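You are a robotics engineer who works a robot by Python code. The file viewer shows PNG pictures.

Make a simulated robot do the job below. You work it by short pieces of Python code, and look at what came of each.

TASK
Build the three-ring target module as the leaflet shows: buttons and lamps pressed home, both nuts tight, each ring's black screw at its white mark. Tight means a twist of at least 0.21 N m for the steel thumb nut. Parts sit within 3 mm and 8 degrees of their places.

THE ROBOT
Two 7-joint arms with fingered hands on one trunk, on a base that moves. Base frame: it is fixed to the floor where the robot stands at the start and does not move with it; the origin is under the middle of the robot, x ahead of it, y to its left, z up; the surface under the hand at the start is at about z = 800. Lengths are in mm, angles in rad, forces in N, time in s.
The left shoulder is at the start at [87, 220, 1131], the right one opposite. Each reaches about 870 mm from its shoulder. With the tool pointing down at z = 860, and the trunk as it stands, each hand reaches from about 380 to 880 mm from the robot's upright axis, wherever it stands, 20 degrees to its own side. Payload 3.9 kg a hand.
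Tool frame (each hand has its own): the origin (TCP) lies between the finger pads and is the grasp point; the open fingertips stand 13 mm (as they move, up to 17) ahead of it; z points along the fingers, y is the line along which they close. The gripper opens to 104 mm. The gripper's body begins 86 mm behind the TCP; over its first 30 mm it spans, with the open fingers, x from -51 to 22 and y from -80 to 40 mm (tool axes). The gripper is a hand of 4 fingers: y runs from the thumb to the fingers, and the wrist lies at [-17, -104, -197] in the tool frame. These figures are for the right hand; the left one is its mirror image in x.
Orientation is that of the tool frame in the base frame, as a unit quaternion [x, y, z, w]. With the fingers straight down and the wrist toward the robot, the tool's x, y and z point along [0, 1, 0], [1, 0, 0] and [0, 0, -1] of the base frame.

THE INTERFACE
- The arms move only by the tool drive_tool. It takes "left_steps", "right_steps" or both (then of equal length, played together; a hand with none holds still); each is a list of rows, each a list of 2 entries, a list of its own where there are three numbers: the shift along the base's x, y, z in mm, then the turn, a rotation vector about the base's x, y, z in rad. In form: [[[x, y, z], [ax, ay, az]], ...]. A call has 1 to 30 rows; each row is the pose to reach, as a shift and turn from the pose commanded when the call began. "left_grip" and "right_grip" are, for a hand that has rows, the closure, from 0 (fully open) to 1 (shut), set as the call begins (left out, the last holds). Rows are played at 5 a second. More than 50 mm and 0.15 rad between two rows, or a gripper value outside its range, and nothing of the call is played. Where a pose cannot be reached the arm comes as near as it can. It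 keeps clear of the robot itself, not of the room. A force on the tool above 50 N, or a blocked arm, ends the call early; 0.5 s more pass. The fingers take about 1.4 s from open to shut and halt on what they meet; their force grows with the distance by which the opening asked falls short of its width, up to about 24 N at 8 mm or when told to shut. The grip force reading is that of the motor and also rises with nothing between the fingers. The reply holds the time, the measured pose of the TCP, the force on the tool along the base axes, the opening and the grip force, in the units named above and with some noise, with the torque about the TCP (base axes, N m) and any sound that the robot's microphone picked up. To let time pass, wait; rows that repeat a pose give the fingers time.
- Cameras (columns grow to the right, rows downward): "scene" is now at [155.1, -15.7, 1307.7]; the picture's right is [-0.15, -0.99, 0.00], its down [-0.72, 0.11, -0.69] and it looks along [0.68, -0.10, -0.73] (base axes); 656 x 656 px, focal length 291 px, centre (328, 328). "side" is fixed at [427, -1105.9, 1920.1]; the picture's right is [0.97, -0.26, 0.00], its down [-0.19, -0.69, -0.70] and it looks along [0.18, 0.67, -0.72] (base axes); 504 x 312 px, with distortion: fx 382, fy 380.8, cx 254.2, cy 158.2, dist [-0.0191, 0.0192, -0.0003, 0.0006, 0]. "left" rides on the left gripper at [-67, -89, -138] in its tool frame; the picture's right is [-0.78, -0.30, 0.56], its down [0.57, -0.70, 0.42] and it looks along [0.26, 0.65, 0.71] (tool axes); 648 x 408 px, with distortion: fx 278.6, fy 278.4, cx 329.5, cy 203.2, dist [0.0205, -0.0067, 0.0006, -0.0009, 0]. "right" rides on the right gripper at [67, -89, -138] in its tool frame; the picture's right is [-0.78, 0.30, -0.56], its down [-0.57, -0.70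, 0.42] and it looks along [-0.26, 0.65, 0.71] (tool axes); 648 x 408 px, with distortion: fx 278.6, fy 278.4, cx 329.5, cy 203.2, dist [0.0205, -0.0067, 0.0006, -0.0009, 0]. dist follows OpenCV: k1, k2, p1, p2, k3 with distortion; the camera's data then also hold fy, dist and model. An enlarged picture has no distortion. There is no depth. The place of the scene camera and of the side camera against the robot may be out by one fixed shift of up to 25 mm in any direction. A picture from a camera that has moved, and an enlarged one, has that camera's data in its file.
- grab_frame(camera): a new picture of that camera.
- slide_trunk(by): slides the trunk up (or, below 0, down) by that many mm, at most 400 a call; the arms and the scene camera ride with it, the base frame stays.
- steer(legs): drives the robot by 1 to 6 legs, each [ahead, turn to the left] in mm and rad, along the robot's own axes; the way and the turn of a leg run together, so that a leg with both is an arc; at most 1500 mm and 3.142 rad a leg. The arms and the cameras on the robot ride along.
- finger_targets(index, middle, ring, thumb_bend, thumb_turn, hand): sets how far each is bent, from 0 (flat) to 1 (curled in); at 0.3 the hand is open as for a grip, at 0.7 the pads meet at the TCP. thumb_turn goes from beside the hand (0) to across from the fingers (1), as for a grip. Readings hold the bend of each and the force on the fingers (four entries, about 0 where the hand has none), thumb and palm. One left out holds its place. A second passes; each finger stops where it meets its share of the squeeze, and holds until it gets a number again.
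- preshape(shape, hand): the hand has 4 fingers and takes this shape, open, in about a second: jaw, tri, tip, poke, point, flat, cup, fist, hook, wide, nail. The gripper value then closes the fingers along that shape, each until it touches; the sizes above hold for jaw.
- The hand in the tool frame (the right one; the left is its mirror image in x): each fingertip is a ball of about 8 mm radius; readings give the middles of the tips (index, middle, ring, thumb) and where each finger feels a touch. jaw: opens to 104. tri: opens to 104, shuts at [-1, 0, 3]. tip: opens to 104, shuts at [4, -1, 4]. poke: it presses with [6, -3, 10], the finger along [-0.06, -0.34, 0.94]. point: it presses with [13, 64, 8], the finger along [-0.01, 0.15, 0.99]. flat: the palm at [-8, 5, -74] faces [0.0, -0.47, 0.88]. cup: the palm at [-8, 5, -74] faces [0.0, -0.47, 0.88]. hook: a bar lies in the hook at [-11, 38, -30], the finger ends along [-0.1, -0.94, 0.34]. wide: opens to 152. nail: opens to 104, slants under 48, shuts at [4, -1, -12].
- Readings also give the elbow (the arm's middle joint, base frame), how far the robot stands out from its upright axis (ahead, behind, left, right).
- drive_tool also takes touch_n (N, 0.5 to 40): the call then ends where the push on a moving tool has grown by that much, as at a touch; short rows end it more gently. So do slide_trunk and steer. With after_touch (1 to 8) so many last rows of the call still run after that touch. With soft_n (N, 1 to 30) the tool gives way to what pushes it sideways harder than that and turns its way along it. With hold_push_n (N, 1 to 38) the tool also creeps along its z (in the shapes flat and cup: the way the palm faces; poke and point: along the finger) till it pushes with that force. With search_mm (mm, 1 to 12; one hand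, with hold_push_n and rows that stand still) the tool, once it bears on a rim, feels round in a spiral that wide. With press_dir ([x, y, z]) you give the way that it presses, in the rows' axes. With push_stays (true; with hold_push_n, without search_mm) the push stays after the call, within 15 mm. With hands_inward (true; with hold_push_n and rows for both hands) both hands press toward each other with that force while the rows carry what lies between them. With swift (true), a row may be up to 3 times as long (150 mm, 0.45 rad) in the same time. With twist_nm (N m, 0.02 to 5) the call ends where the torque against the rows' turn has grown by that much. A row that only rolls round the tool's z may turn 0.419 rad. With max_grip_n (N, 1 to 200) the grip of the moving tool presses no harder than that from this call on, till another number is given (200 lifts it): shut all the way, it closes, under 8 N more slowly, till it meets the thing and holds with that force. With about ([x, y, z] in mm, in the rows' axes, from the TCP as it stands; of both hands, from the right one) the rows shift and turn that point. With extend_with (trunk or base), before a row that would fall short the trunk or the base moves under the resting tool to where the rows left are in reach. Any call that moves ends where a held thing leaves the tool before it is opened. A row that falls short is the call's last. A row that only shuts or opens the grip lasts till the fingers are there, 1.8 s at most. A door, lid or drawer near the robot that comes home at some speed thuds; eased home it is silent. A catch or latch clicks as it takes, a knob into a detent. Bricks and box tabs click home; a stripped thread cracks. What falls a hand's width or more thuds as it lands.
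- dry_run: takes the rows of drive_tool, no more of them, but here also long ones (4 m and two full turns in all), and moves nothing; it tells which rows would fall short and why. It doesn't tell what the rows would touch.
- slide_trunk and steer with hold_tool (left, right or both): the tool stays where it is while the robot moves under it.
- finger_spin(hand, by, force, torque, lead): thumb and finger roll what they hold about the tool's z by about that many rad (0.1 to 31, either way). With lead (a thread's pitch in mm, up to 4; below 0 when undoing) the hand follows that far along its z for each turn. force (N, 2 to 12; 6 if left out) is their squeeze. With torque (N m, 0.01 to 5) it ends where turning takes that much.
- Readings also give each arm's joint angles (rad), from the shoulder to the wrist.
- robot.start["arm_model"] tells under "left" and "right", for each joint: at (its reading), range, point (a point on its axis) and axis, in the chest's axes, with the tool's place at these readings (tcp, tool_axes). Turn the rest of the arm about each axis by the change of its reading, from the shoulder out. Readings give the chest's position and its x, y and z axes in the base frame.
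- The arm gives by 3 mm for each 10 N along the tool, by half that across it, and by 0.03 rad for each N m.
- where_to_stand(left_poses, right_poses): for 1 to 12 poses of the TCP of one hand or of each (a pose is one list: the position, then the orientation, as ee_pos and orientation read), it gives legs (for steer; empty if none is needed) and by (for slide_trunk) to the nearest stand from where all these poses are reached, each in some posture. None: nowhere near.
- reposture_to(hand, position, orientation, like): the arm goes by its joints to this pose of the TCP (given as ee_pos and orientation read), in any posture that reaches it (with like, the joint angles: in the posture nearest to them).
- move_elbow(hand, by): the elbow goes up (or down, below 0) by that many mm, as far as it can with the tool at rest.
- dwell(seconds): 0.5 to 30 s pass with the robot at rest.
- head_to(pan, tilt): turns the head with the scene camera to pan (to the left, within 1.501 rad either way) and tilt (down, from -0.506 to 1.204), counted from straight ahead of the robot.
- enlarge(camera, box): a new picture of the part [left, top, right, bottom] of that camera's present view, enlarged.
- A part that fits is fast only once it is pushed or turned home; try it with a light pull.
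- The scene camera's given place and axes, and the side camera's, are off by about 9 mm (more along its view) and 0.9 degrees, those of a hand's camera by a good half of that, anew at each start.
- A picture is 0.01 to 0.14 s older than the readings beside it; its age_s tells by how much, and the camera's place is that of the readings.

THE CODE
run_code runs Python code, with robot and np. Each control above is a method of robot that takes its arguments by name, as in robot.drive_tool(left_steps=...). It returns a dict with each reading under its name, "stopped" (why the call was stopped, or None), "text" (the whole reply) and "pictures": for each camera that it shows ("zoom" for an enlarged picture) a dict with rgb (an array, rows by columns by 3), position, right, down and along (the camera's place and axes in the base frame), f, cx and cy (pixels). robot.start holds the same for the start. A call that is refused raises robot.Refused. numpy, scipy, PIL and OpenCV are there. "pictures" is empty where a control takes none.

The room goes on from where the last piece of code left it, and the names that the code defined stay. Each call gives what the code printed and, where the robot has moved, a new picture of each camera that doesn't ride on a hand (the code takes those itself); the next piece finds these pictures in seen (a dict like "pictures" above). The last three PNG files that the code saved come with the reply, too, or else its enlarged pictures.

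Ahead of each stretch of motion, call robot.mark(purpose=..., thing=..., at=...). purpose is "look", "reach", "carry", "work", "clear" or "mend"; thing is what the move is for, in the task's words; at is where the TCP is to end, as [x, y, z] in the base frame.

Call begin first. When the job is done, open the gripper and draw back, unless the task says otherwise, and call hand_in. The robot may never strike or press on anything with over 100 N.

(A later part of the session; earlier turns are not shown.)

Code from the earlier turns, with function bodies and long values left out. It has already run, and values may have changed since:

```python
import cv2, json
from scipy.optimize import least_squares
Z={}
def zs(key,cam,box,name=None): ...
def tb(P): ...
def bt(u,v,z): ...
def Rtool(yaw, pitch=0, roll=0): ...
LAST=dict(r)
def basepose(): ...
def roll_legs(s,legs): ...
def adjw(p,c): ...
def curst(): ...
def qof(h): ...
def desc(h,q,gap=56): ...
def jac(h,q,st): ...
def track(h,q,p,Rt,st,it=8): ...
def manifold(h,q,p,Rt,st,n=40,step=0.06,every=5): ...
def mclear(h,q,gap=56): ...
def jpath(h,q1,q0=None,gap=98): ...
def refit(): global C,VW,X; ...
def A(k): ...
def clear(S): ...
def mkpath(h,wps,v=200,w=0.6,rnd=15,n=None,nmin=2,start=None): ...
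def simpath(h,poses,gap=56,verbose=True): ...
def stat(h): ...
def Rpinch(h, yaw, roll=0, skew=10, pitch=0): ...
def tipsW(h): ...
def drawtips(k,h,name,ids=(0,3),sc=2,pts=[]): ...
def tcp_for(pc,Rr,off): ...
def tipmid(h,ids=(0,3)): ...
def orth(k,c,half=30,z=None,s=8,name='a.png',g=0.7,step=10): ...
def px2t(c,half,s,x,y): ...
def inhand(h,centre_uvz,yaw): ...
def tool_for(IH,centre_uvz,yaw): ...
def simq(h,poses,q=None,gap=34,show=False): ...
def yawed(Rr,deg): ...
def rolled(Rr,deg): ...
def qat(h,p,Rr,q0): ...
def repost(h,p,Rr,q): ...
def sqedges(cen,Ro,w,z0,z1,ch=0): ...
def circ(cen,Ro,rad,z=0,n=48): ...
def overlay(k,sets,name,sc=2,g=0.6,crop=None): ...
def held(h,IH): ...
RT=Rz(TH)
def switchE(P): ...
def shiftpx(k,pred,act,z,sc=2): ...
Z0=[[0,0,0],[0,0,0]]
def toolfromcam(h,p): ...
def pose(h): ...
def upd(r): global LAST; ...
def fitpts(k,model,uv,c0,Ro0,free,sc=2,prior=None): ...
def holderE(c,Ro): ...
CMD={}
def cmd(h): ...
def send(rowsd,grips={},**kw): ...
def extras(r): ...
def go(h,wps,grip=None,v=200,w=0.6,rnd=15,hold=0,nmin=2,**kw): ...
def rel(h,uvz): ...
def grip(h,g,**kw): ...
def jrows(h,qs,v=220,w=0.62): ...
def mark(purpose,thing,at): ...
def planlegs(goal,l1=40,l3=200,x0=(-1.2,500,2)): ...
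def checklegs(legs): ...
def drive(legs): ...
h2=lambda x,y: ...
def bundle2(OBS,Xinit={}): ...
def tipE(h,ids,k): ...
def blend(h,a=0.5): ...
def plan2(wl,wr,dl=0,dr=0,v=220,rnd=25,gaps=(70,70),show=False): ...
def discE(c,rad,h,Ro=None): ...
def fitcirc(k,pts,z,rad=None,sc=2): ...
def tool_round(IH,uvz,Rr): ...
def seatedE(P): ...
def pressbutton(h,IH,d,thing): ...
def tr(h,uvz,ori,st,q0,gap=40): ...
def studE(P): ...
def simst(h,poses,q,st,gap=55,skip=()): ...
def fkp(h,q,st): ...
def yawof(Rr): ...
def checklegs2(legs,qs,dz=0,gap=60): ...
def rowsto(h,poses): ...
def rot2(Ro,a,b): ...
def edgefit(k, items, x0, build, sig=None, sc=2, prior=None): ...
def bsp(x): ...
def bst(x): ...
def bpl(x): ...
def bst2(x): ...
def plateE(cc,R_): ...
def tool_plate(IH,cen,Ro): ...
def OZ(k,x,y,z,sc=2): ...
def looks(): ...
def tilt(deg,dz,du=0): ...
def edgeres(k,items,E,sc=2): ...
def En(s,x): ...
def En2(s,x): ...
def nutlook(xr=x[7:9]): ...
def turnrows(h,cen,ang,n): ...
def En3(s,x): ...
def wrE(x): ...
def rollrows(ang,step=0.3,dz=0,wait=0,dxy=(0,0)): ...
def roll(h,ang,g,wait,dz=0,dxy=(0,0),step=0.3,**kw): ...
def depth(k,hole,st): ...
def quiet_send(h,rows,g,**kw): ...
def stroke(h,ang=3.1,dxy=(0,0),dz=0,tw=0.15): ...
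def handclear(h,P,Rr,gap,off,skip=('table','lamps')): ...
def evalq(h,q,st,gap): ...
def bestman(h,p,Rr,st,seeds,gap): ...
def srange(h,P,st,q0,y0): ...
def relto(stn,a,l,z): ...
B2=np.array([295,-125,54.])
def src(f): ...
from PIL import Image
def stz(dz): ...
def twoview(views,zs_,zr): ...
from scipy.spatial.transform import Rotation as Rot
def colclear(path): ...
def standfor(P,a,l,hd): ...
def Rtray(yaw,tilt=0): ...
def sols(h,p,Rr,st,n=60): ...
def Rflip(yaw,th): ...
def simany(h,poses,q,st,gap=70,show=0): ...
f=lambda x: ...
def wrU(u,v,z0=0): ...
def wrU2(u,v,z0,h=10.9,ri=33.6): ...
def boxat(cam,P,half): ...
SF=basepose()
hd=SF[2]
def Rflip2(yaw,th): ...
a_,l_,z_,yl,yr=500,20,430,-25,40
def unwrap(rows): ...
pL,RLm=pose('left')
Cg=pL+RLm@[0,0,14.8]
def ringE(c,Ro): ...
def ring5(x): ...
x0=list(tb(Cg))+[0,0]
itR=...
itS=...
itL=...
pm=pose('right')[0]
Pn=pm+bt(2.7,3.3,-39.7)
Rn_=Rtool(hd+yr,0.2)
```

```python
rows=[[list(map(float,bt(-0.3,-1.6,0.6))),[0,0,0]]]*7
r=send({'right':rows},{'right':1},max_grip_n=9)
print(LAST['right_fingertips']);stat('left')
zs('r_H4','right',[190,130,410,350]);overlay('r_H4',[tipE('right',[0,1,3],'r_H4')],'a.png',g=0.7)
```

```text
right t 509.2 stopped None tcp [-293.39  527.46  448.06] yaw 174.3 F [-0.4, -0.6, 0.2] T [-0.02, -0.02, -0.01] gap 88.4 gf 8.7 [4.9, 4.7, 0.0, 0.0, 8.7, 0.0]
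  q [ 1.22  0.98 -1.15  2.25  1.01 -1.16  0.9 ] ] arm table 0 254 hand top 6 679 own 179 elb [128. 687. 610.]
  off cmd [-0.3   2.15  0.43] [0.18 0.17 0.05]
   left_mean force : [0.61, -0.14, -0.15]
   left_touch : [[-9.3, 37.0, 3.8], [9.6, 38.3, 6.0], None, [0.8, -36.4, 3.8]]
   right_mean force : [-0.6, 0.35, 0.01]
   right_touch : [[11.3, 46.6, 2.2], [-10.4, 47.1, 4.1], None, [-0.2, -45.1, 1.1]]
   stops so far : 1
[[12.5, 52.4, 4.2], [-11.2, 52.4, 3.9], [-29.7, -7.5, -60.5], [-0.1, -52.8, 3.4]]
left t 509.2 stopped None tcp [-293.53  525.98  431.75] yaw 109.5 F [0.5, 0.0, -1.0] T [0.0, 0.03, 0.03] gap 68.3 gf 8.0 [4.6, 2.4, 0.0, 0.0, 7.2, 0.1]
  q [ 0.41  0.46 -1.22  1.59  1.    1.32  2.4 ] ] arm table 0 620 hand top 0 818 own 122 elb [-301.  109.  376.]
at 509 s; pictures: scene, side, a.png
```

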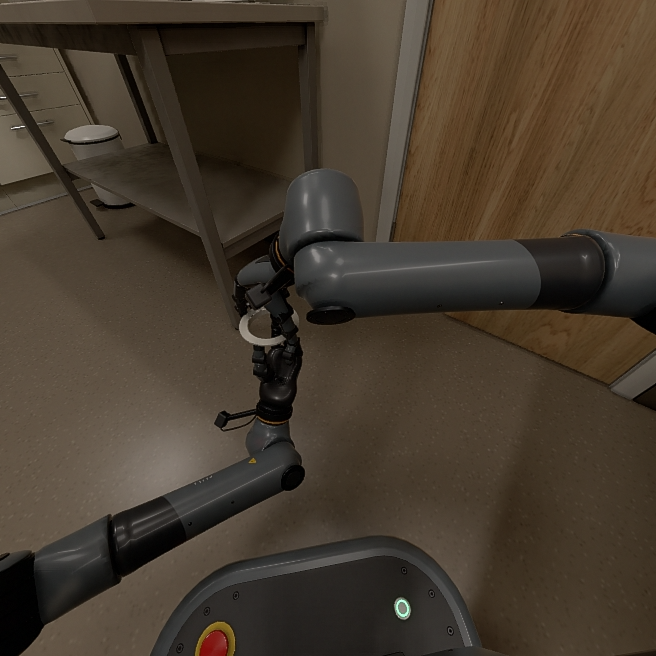

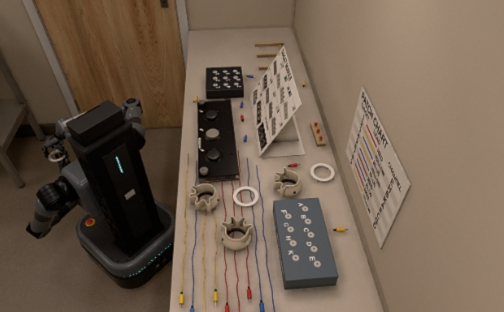

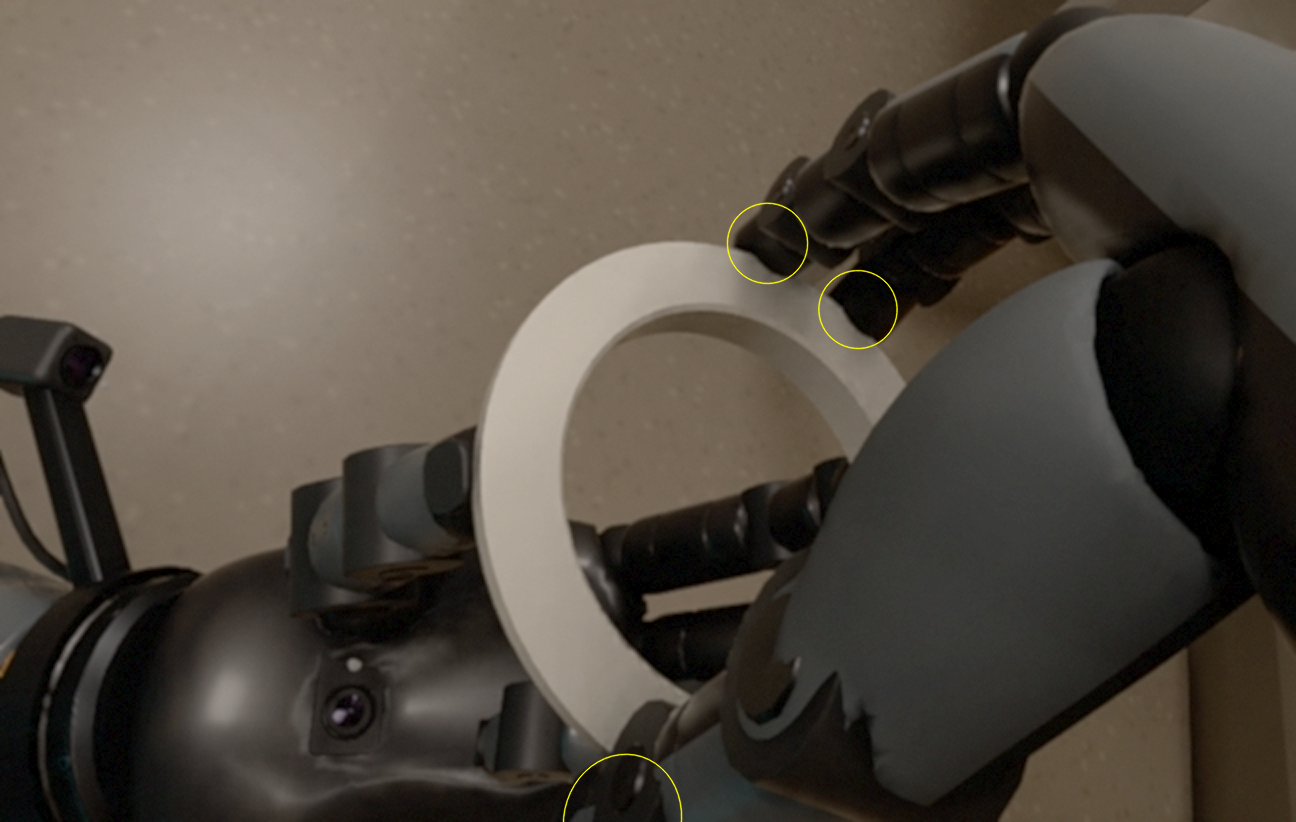

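```python
pL,RLc=cmd('left')
wl=[(pL+[0,0,-45],RLc),(relto(SF,505,170,345),Rflip2(hd-20,-110)),(relto(SF,450,370,260),Rtool(hd-22))]
rowsl,psl=mkpath('left',wl,v=220,w=0.72,rnd=15,start=(pL,RLc))
RL=unwrap([Z0,Z0]+rowsl);print(len(RL),np.linalg.norm(RL[-1][1]),simany('left',psl,qof('left'),curst(),show=4))
d=robot.dry_run(left_steps=RL);print(d['text'])
if 'every row' in d['text'] and len(RL)<=30:
    mark('clear','white ring',psl[-1][0])
    r=send({'left':RL},{'left':0.1})
    stat('right')
    zs('r_H5','right',[190,130,410,350]);overlay('r_H5',[tipE('right',[0,1,3],'r_H5')],'a.png',g=0.7)
```

```text
[ 0.42  0.43 -1.24  1.5   0.98  1.37  2.43] 0.0 [ 206.  309. -245.] minz 170 maxu -135
   [ 0.46  0.64 -1.31  1.38  0.81  1.38  2.41] 0.0 [ 212.  363. -215.] minz 143 maxu -174
   [ 0.52  0.95 -1.36  1.38  0.6   1.28  2.3 ] 0.0 [ 209.  430. -154.] minz 170 maxu -193
   [ 0.58  1.24 -1.39  1.45  0.37  1.11  2.17] 0.0 [192. 476. -85.] minz 228 maxu -201
   [ 0.63  1.51 -1.41  1.61  0.11  0.83  2.04] 0.0 [161. 501. -16.] minz 285 maxu -200
   [ 0.65  1.74 -1.43  1.83 -0.17  0.43  1.95] 0.0 [126. 507.  39.] minz 285 maxu -192
   [ 0.82  1.84 -1.63  1.93 -0.78  0.11  2.26] 0.0 [112. 504.  65.] minz 268 maxu -188
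27 3.1287863974486414 {'q': array([ 0.82,  1.84, -1.63,  1.93, -0.78,  0.11,  2.26]), 'emax': 0.0, 'marg': 0.53, 'own': 110, 'dq': 0.2}
every row is in reach
left fingertips at the last pose, as now bent (base frame): [[-466.0, 364.0, 257.0], [-488.0, 360.0, 257.0], [-495.0, 309.0, 324.0], [-458.0, 280.0, 257.0]]
left t 516.1 stopped None tcp [-510.95  247.4   260.24] yaw 112.4 F [-0.1, 0.3, -0.3] T [-0.03, 0.01, -0.03] gap 92.8 gf 0.0 [0.0, 0.0, 0.1, 0.0, 0.0, 0.0]
  q [ 0.76  1.85 -1.57  1.94 -0.75  0.11  2.25] ] arm table 0 615 hand r1 6 919 own 262 elb [-371.  -91.  683.]
  off cmd [-0.58  1.92  0.24] [ 0.49 -0.32  0.1 ]
   right_touch : [[10.9, 46.8, 1.4], [-10.3, 46.9, 4.1], None, [0.2, -46.1, 0.7]]
   stops so far : 1
right t 516.1 stopped None tcp [-293.32  527.32  447.95] yaw 174.3 F [-0.1, -0.1, 0.2] T [0.0, 0.01, 0.02] gap 87.9 gf 8.8 [4.5, 4.4, 0.0, 0.1, 8.9, 0.0]
  q [ 1.22  0.98 -1.14  2.25  1.01 -1.16  0.9 ] ] arm table 0 255 hand top 6 681 own 178 elb [127. 687. 609.]
at 516 s; pictures: scene, side, a.png
```

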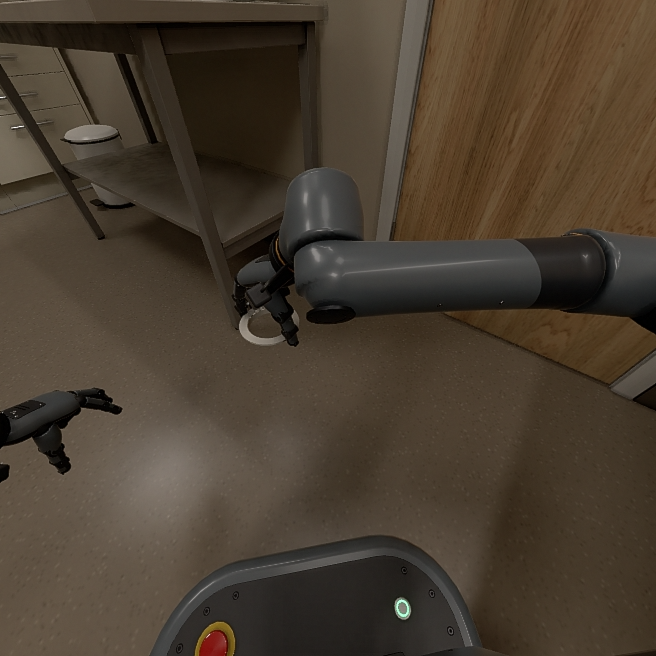

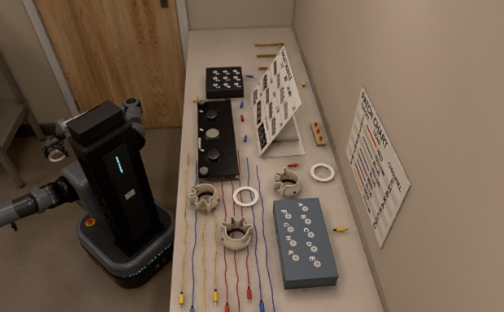

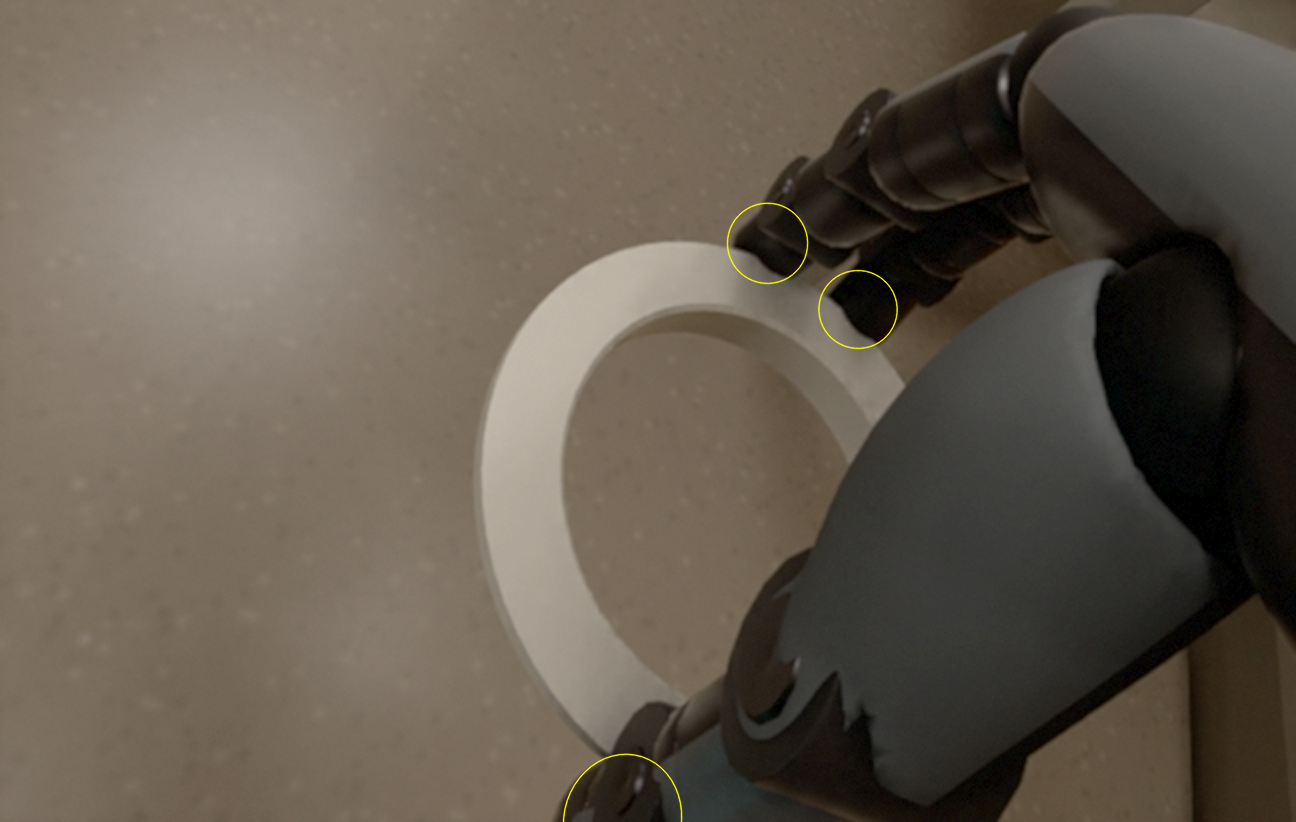

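```python
mark('carry','white ring',bt(564,292,880))
for by in(400,298):
    r=upd(robot.slide_trunk(by=by));CMD.clear();print(r['stopped'],r['chest position'],r['t'])
    if r['stopped']: break
print(LAST.get('right_touch'))
s0=basepose();print(s0)
for l1,a1,l3 in((-400,-0.78,230),(-400,-0.78,200),(-380,-0.7,200),(-380,-0.7,170)):
    f=lambda x: roll_legs(s0,[[l1,a1],[x[0],x[1]],[l3,x[2]]])[-1]-B2
    x=least_squares(f,(-170,-0.4,-0.2)).x;lg=[[l1,a1],[float(x[0]),float(x[1])],[l3,float(x[2])]];pth=roll_legs(s0,lg)
    print(np.round(lg,2).tolist(),colclear(pth).round(),pth[[49,99,149]].round().tolist(),checklegs2(lg,{h:qof(h) for h in('left','right')},0,90))
```

```text
None [95.1, 169.7, 1014.9] 521.9
None [95.7, 170.0, 1313.1] 526.1
[[11.5, 46.8, 2.2], [-9.9, 46.7, 4.0], None, [0.2, -46.0, 1.3]]
[ 68.68 181.42 134.26]
[[-400.0, -0.78], [-150.46, -0.33], [230.0, -0.29]] 62.0 [[214.0, -180.0, 90.0], [188.0, -328.0, 71.0], [295.0, -125.0, 54.0]] {'left': (201, 'table', 29, (290, -132, 55)), 'right': (215, 'wall', 3, (290, -132, 55))}
[[-400.0, -0.78], [-115.48, -0.58], [200.0, -0.04]] 62.0 [[214.0, -180.0, 90.0], [181.0, -289.0, 56.0], [295.0, -125.0, 54.0]] {'left': (197, 'table', 29, (290, -131, 54)), 'right': (214, 'wall', 3, (290, -131, 54))}
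[[-380.0, -0.7], [-145.35, -0.42], [200.0, -0.28]] 55.0 [[221.0, -158.0, 94.0], [202.0, -301.0, 70.0], [295.0, -125.0, 54.0]] {'left': (200, 'table', 29, (290, -131, 55)), 'right': (215, 'wall', 3, (290, -131, 55))}
[[-380.0, -0.7], [-240.38, 3.11], [170.0, -3.81]] -189.0 [[221.0, -158.0, 94.0], [376.0, -149.0, 272.0], [295.0, -125.0, 54.0]] {'left': (101, 'rec', 26, (376, -149, 272)), 'right': (223, 'wall', 3, (291, -131, 63))}
at 526 s; pictures: scene, side
```

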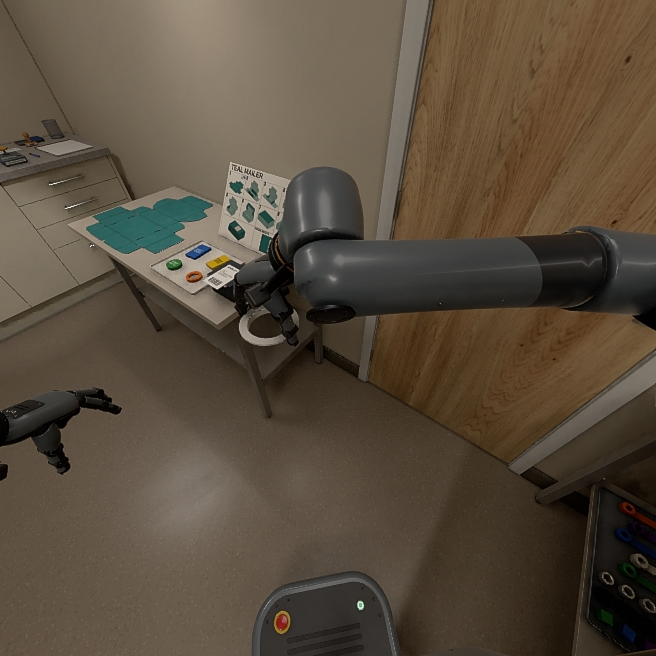

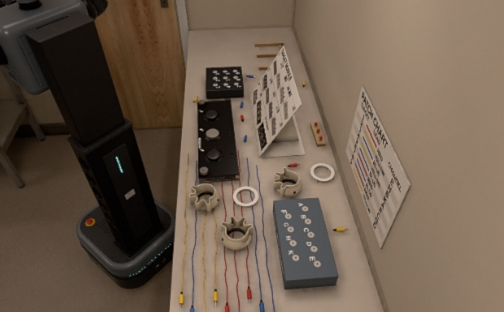

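```python
r=drive([[-400,-0.78],[-125,-0.52]])
s0=basepose()
f=lambda x: roll_legs(s0,[[x[0],x[1]],[120,x[2]]])[-1]-B2
x=least_squares(f,(80,0,0)).x;lg=[[float(x[0]),float(x[1])],[120,float(x[2])]];print(lg)
f=lambda x: (roll_legs(s0,[[x[0],x[1]]])[-1]-B2)*[1,1,4]
x=least_squares(f,(200,0)).x;lg1=[[float(x[0]),float(x[1])]];print(lg1,roll_legs(s0,lg1)[-1])
```

```text
None 530.6 [ 179.71 -300.82   61.32] [136.9, -326.3, 1311.9]
   right_touch : [[12.2, 47.3, 2.0], [-10.5, 46.4, 4.3], None, [0.5, -45.5, 1.0]]
   stops so far : 1
[[90.39511203480006, -0.08683110870021718], [120, -0.04095432779841545]]
[[210.39059763799384, -0.13333698413546421]] [ 292.66 -123.51   53.68]
at 531 s; pictures: scene, side
```

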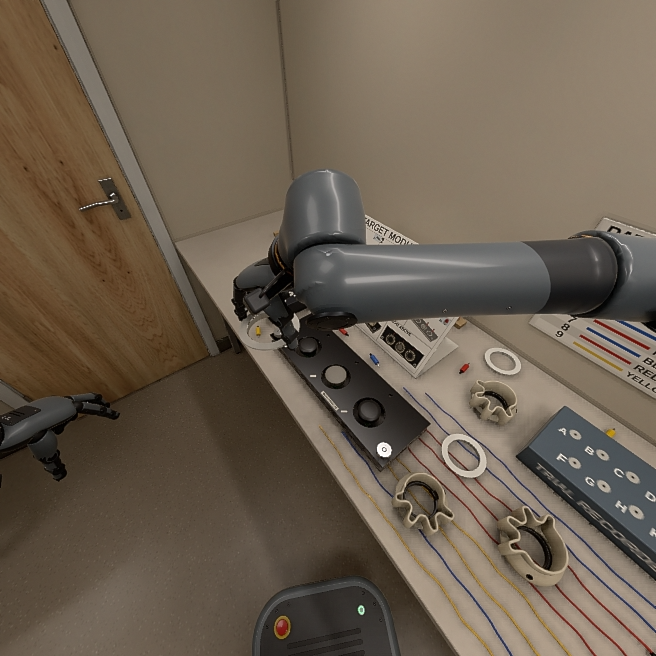

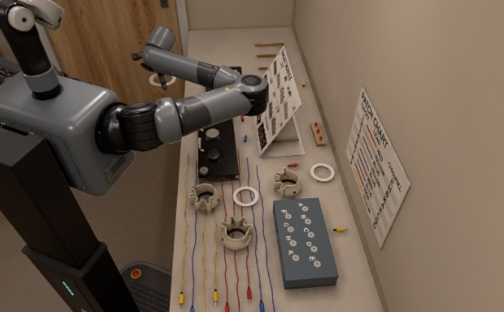

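```python
for nm,P in (('r1',(510,-155,835)),('r2',(617,-322,835)),('r3',(818,-122,835))):
    zs('sc_%sc'%nm,'scene',boxat('scene',bt(*P),46 if nm!='r3' else 36));overlay('sc_%sc'%nm,[],nm+'.png',g=0.75)
zs('sc_wFc','scene',boxat('scene',bt(669,-152,810),32));zs('sc_wBc','scene',boxat('scene',bt(979,-63,810),26))
r=drive([[212,-0.128]])
for h in('left','right'): stat(h)
```

```text
scene [423.58 503.43]
scene [538.55 547.12]
scene [496.5 402.6]
scene [467.08 455.06]
scene [505.   360.65]
None 532.9 [ 296.5  -117.79   53.76] [277.6, -164.8, 1313.4]
   right_touch : [[10.7, 46.8, 3.5], [-9.8, 48.0, 3.8], None, [-0.5, -44.8, 0.3]]
   stops so far : 1
left t 532.9 stopped None tcp [263.8  458.58 957.34] yaw 31.8 F [-0.7, 0.7, 0.4] T [0.0, 0.04, -0.01] gap 92.8 gf 0.1 [0.0, 0.0, 0.0, 0.0, 0.0, 0.0]
  q [ 0.82  1.85 -1.62  1.94 -0.76  0.12  2.25] rm table 15 340 hand top 13 238 own 263 elb [ -44.  265. 1381.]
right t 532.9 stopped None tcp [ 576.07  292.73 1144.63] yaw 94.0 F [-0.7, 0.2, -0.7] T [0.01, 0.0, 0.01] gap 88.9 gf 8.8 [4.2, 4.4, 0.1, 0.1, 8.5, 0.0]
  q [ 1.23  0.99 -1.15  2.25  1.02 -1.16  0.9 ] ] arm wall 3 205 hand leaf 15 294 own 177 elb [ 807.  -94. 1309.]
at 533 s; pictures: scene, side, r1.png, r2.png, r3.png
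```

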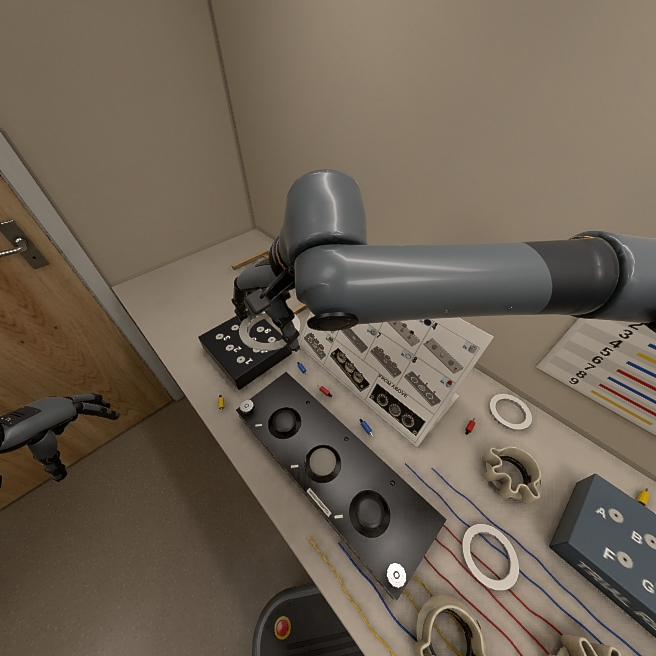

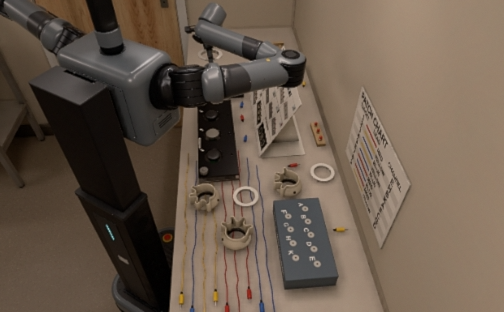

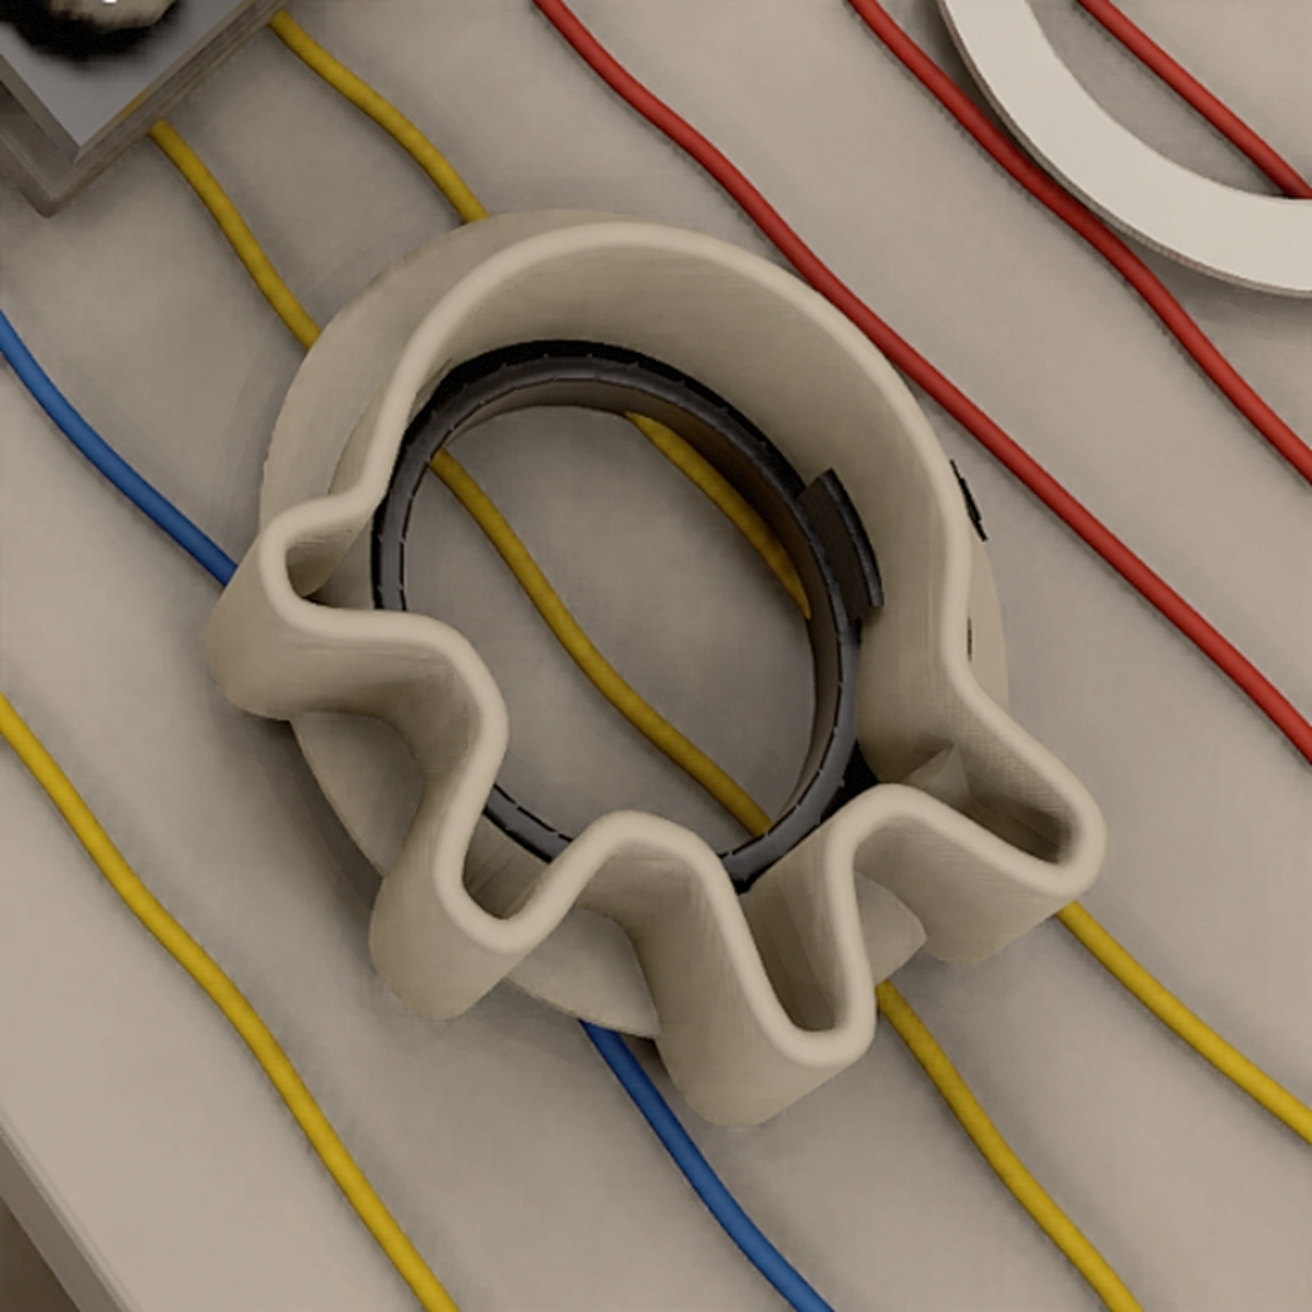

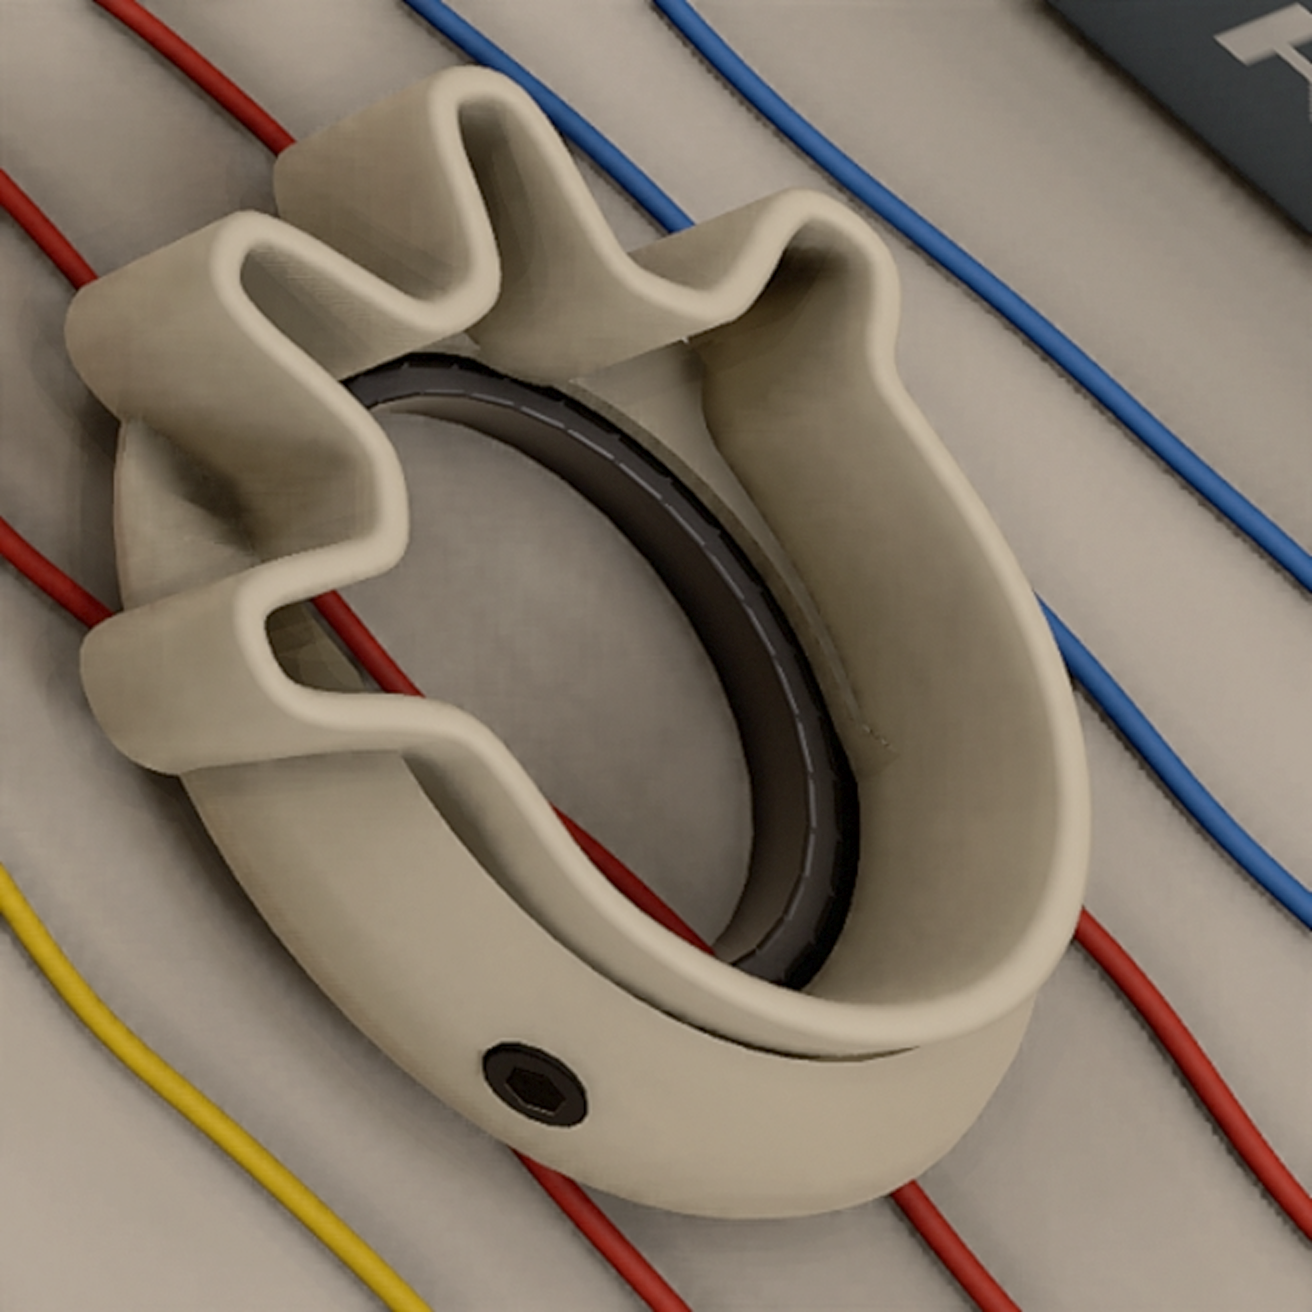

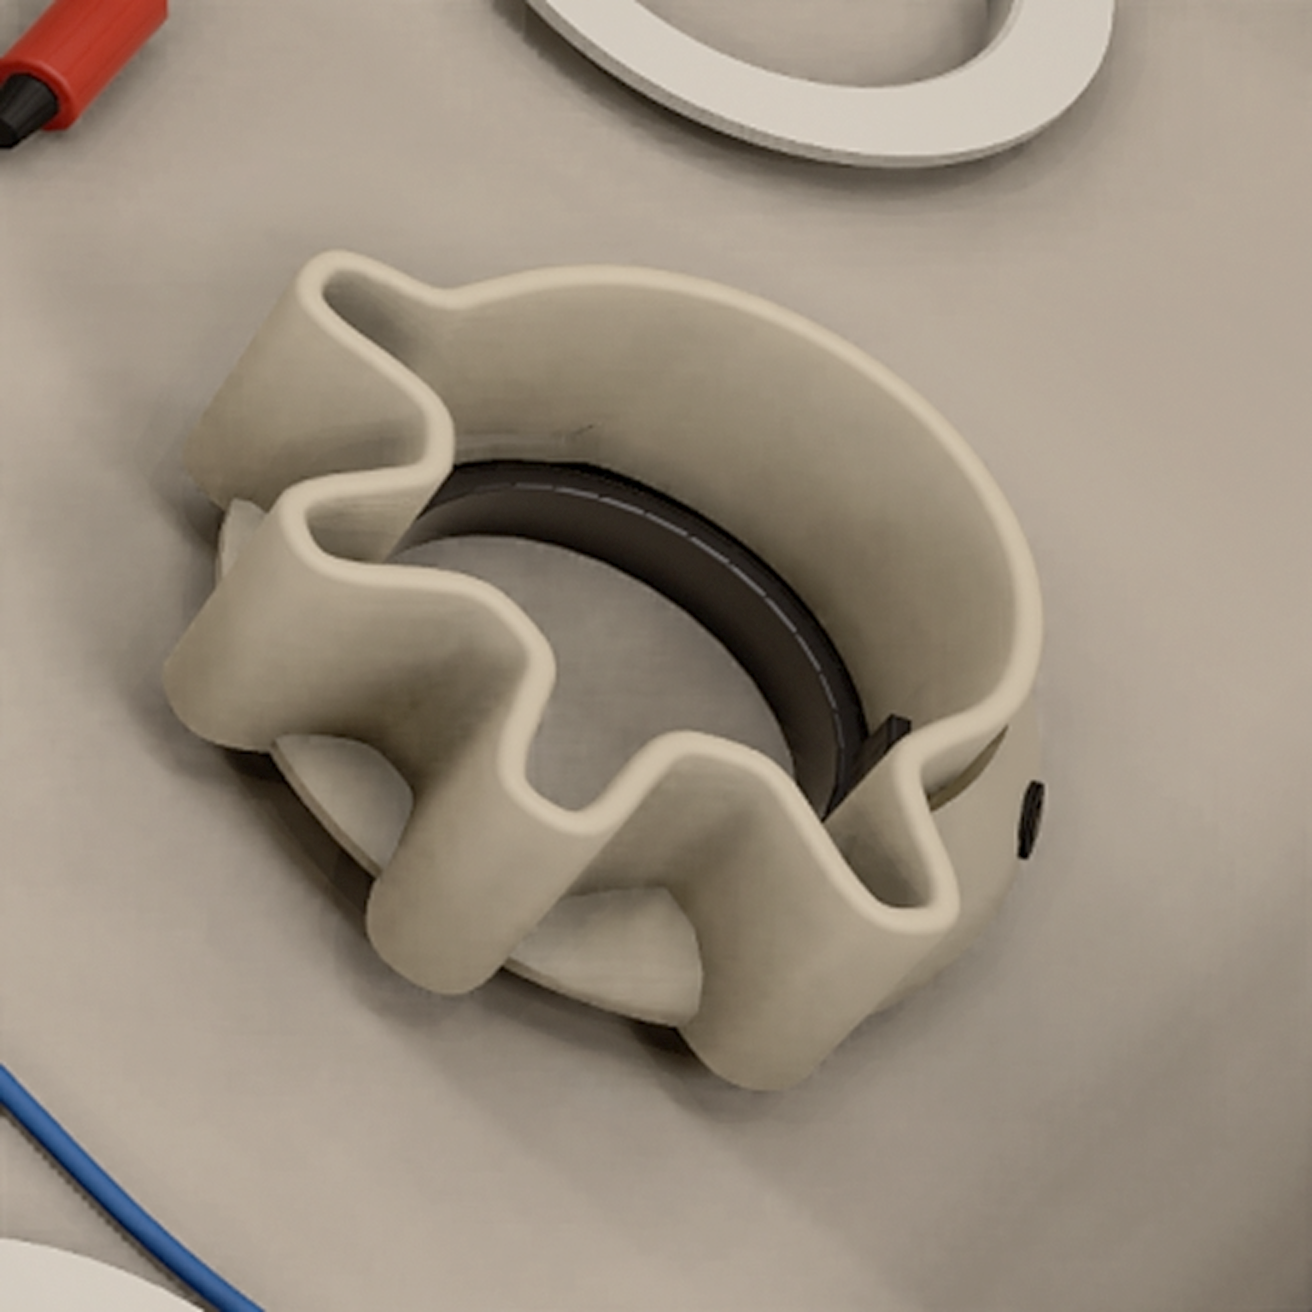

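```python
Rw=Rtool(94,0.2)@np.eye(3)
mark('carry','white ring',bt(567,292,850))
rows,ps=mkpath('right',[(bt(567,292,879),Rtool(94,-0.6))],v=230,start=cmd('right'))
print(simq('right',ps,gap=90))
d=robot.dry_run(right_steps=rows);print(d['text'][:80])
if 'every row' in d['text']:
    r=send({'right':rows})
    print(tb(tipsW('right')))
    zs('r_W1','right',[190,150,400,360]);
    def holeE(u,v,z=839.5): c_=bt(u,v,z);return dict(h=circ(c_,RT,38,0,96),hb=circ(c_,RT,38,-5,96),b=circ(c_,RT,27,8,96))
    pR,RR=pose('right');Cg=pR+RR@[0,0.3,0.6]
    overlay('r_W1',[list(ringE(Cg,RT).values())[:3],list(holeE(567,292).values())],'a.png',g=0.6)
    zs('sc_W1','scene',boxat('scene',bt(562,292,855),36));overlay('sc_W1',[],'b.png',g=0.55)
```

```text
{'q': array([ 0.82,  0.72, -1.47,  1.85,  0.33, -0.8 ,  1.01]), 'emax': np.float64(0.0), 'clear': 46, 'own': 180, 'dq': np.float64(0.12)}
every row is in reach
right fingertips at the last pose, as now bent (base frame
right t 535.0 stopped None tcp [566.97 290.49 880.36] yaw 93.9 F [0.4, 0.0, 0.2] T [0.02, -0.02, 0.02] gap 87.5 gf 8.7 [4.3, 5.0, 0.1, 0.0, 9.0, 0.1]
  q [ 0.81  0.73 -1.46  1.86  0.34 -0.8   0.99] rm leaf 5 145 hand top 10 48 own 180 elb [ 764. -105. 1168.]
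  off cmd [-0.03 -1.51  1.36] [-0.26  0.16 -0.06]
   right_touch : [[10.5, 46.7, 3.9], [-9.5, 46.2, 3.4], None, [0.5, -45.4, 1.4]]
   stops so far : 1
[[550.89 341.93 876.49]
 [574.26 343.23 876.43]
 [597.53 288.51 944.07]
 [570.75 238.34 877.26]]
scene [287.52 418.72]
at 535 s; pictures: scene, side, a.png, b.png
```

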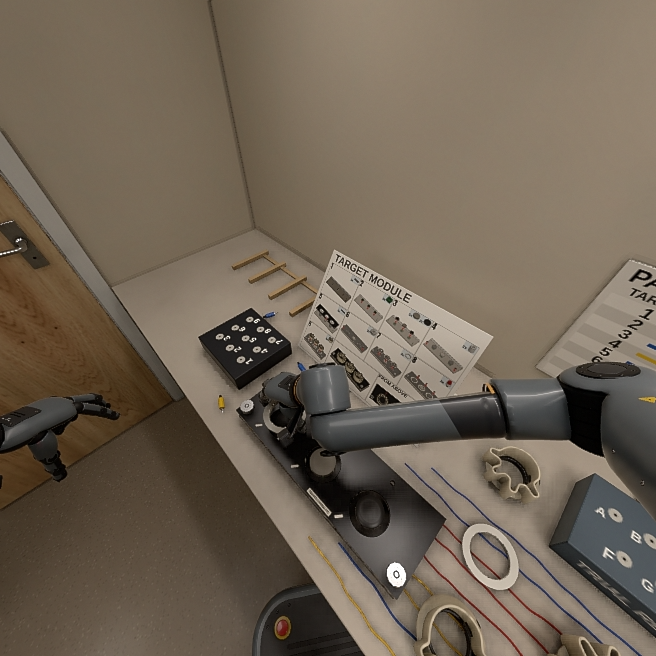

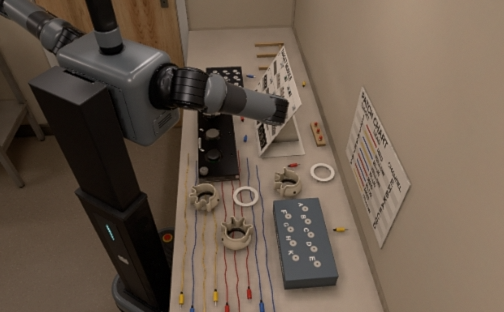

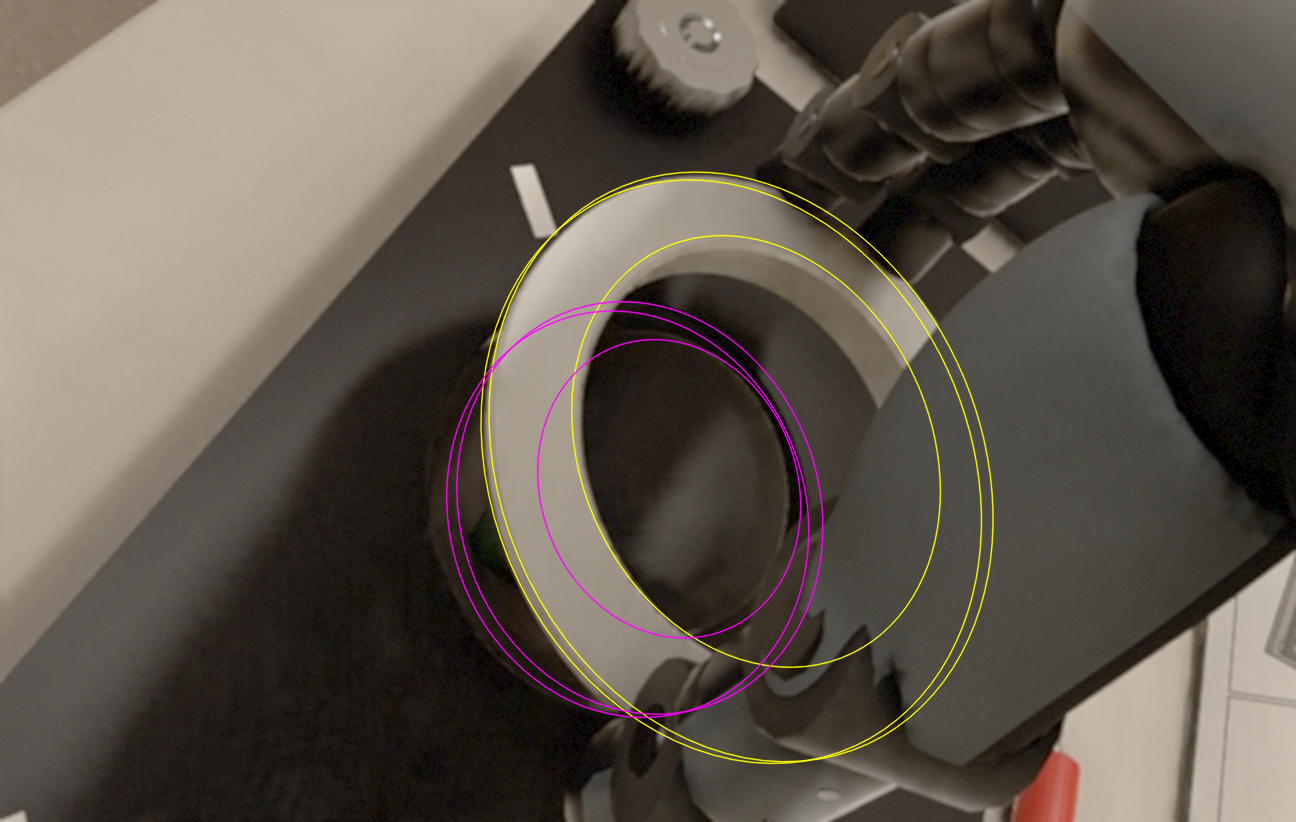

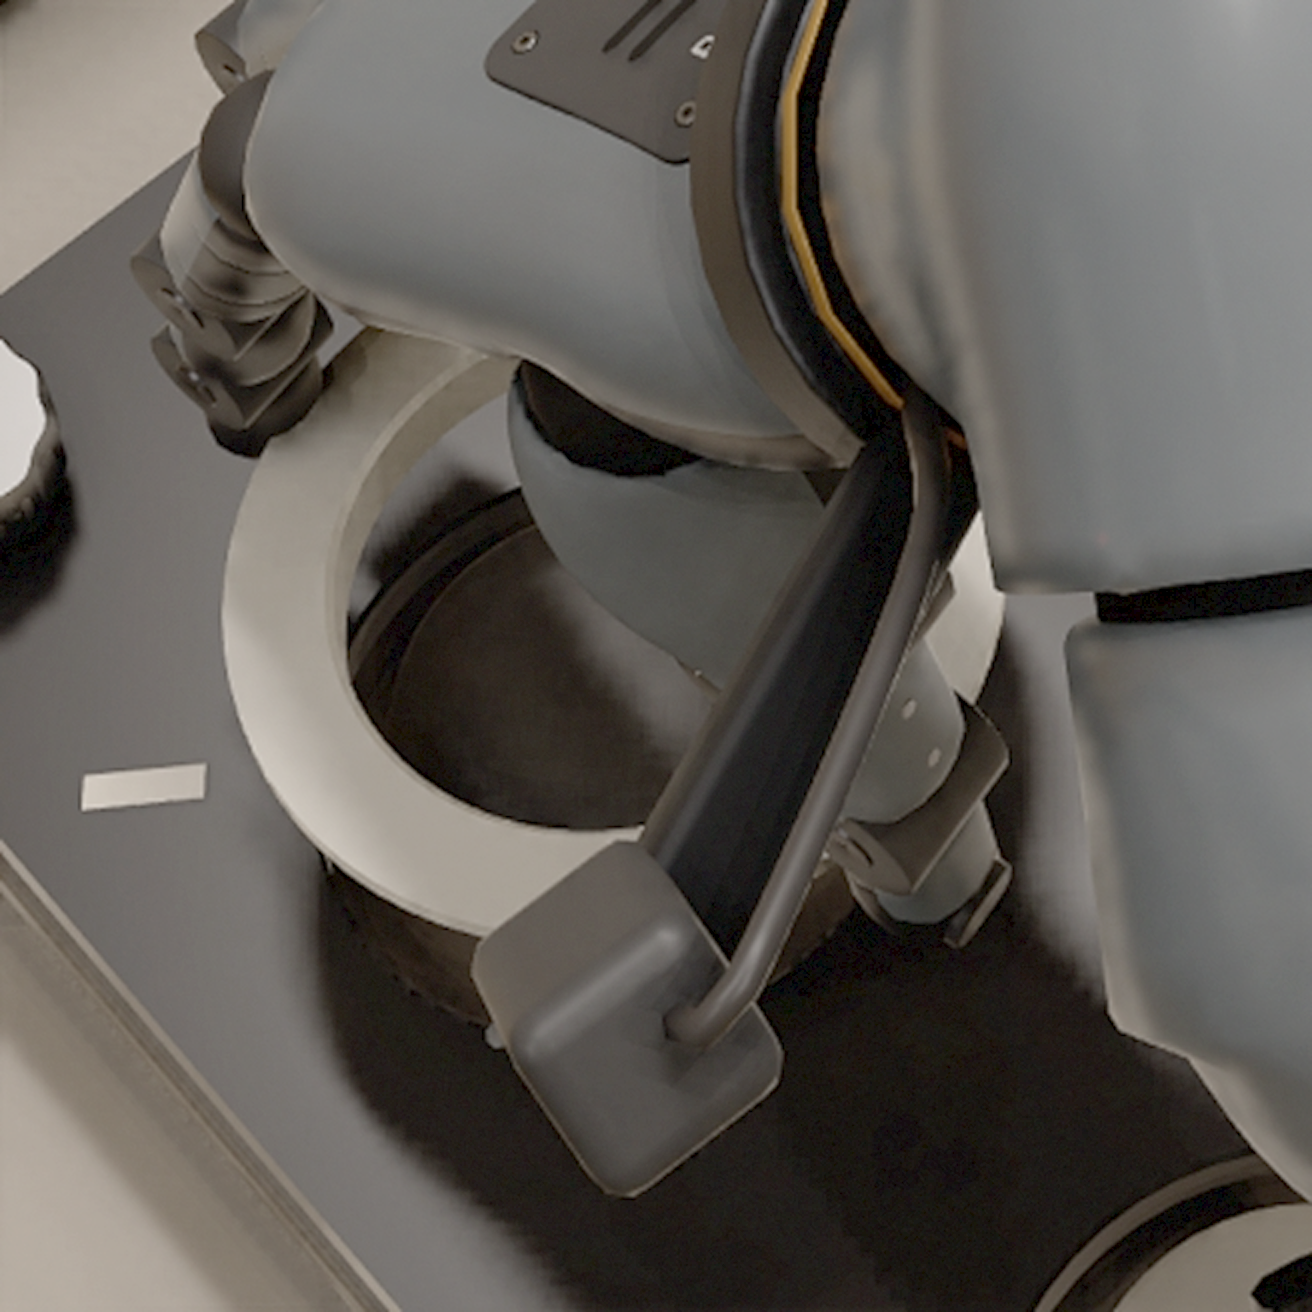

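```python
zs('r_W2','right',[225,185,385,345])
im=cv2.resize(Z['r_W2']['rgb'],None,fx=2,fy=2,interpolation=cv2.INTER_CUBIC).astype(float)
im=cv2.GaussianBlur(im,(0,0),1.2)
Image.fromarray((np.clip(im/45,0,1)**0.7*255).astype(np.uint8)).save('a.png')
overlay('r_W2',[],'b.png',g=0.7)
zs('sc_Hr','scene',boxat('scene',bt(555,48,840),42));overlay('sc_Hr',[],'c.png',g=0.5)
```

```text
scene [368.64 511.52]
at 535 s; pictures: a.png, b.png, c.png
```

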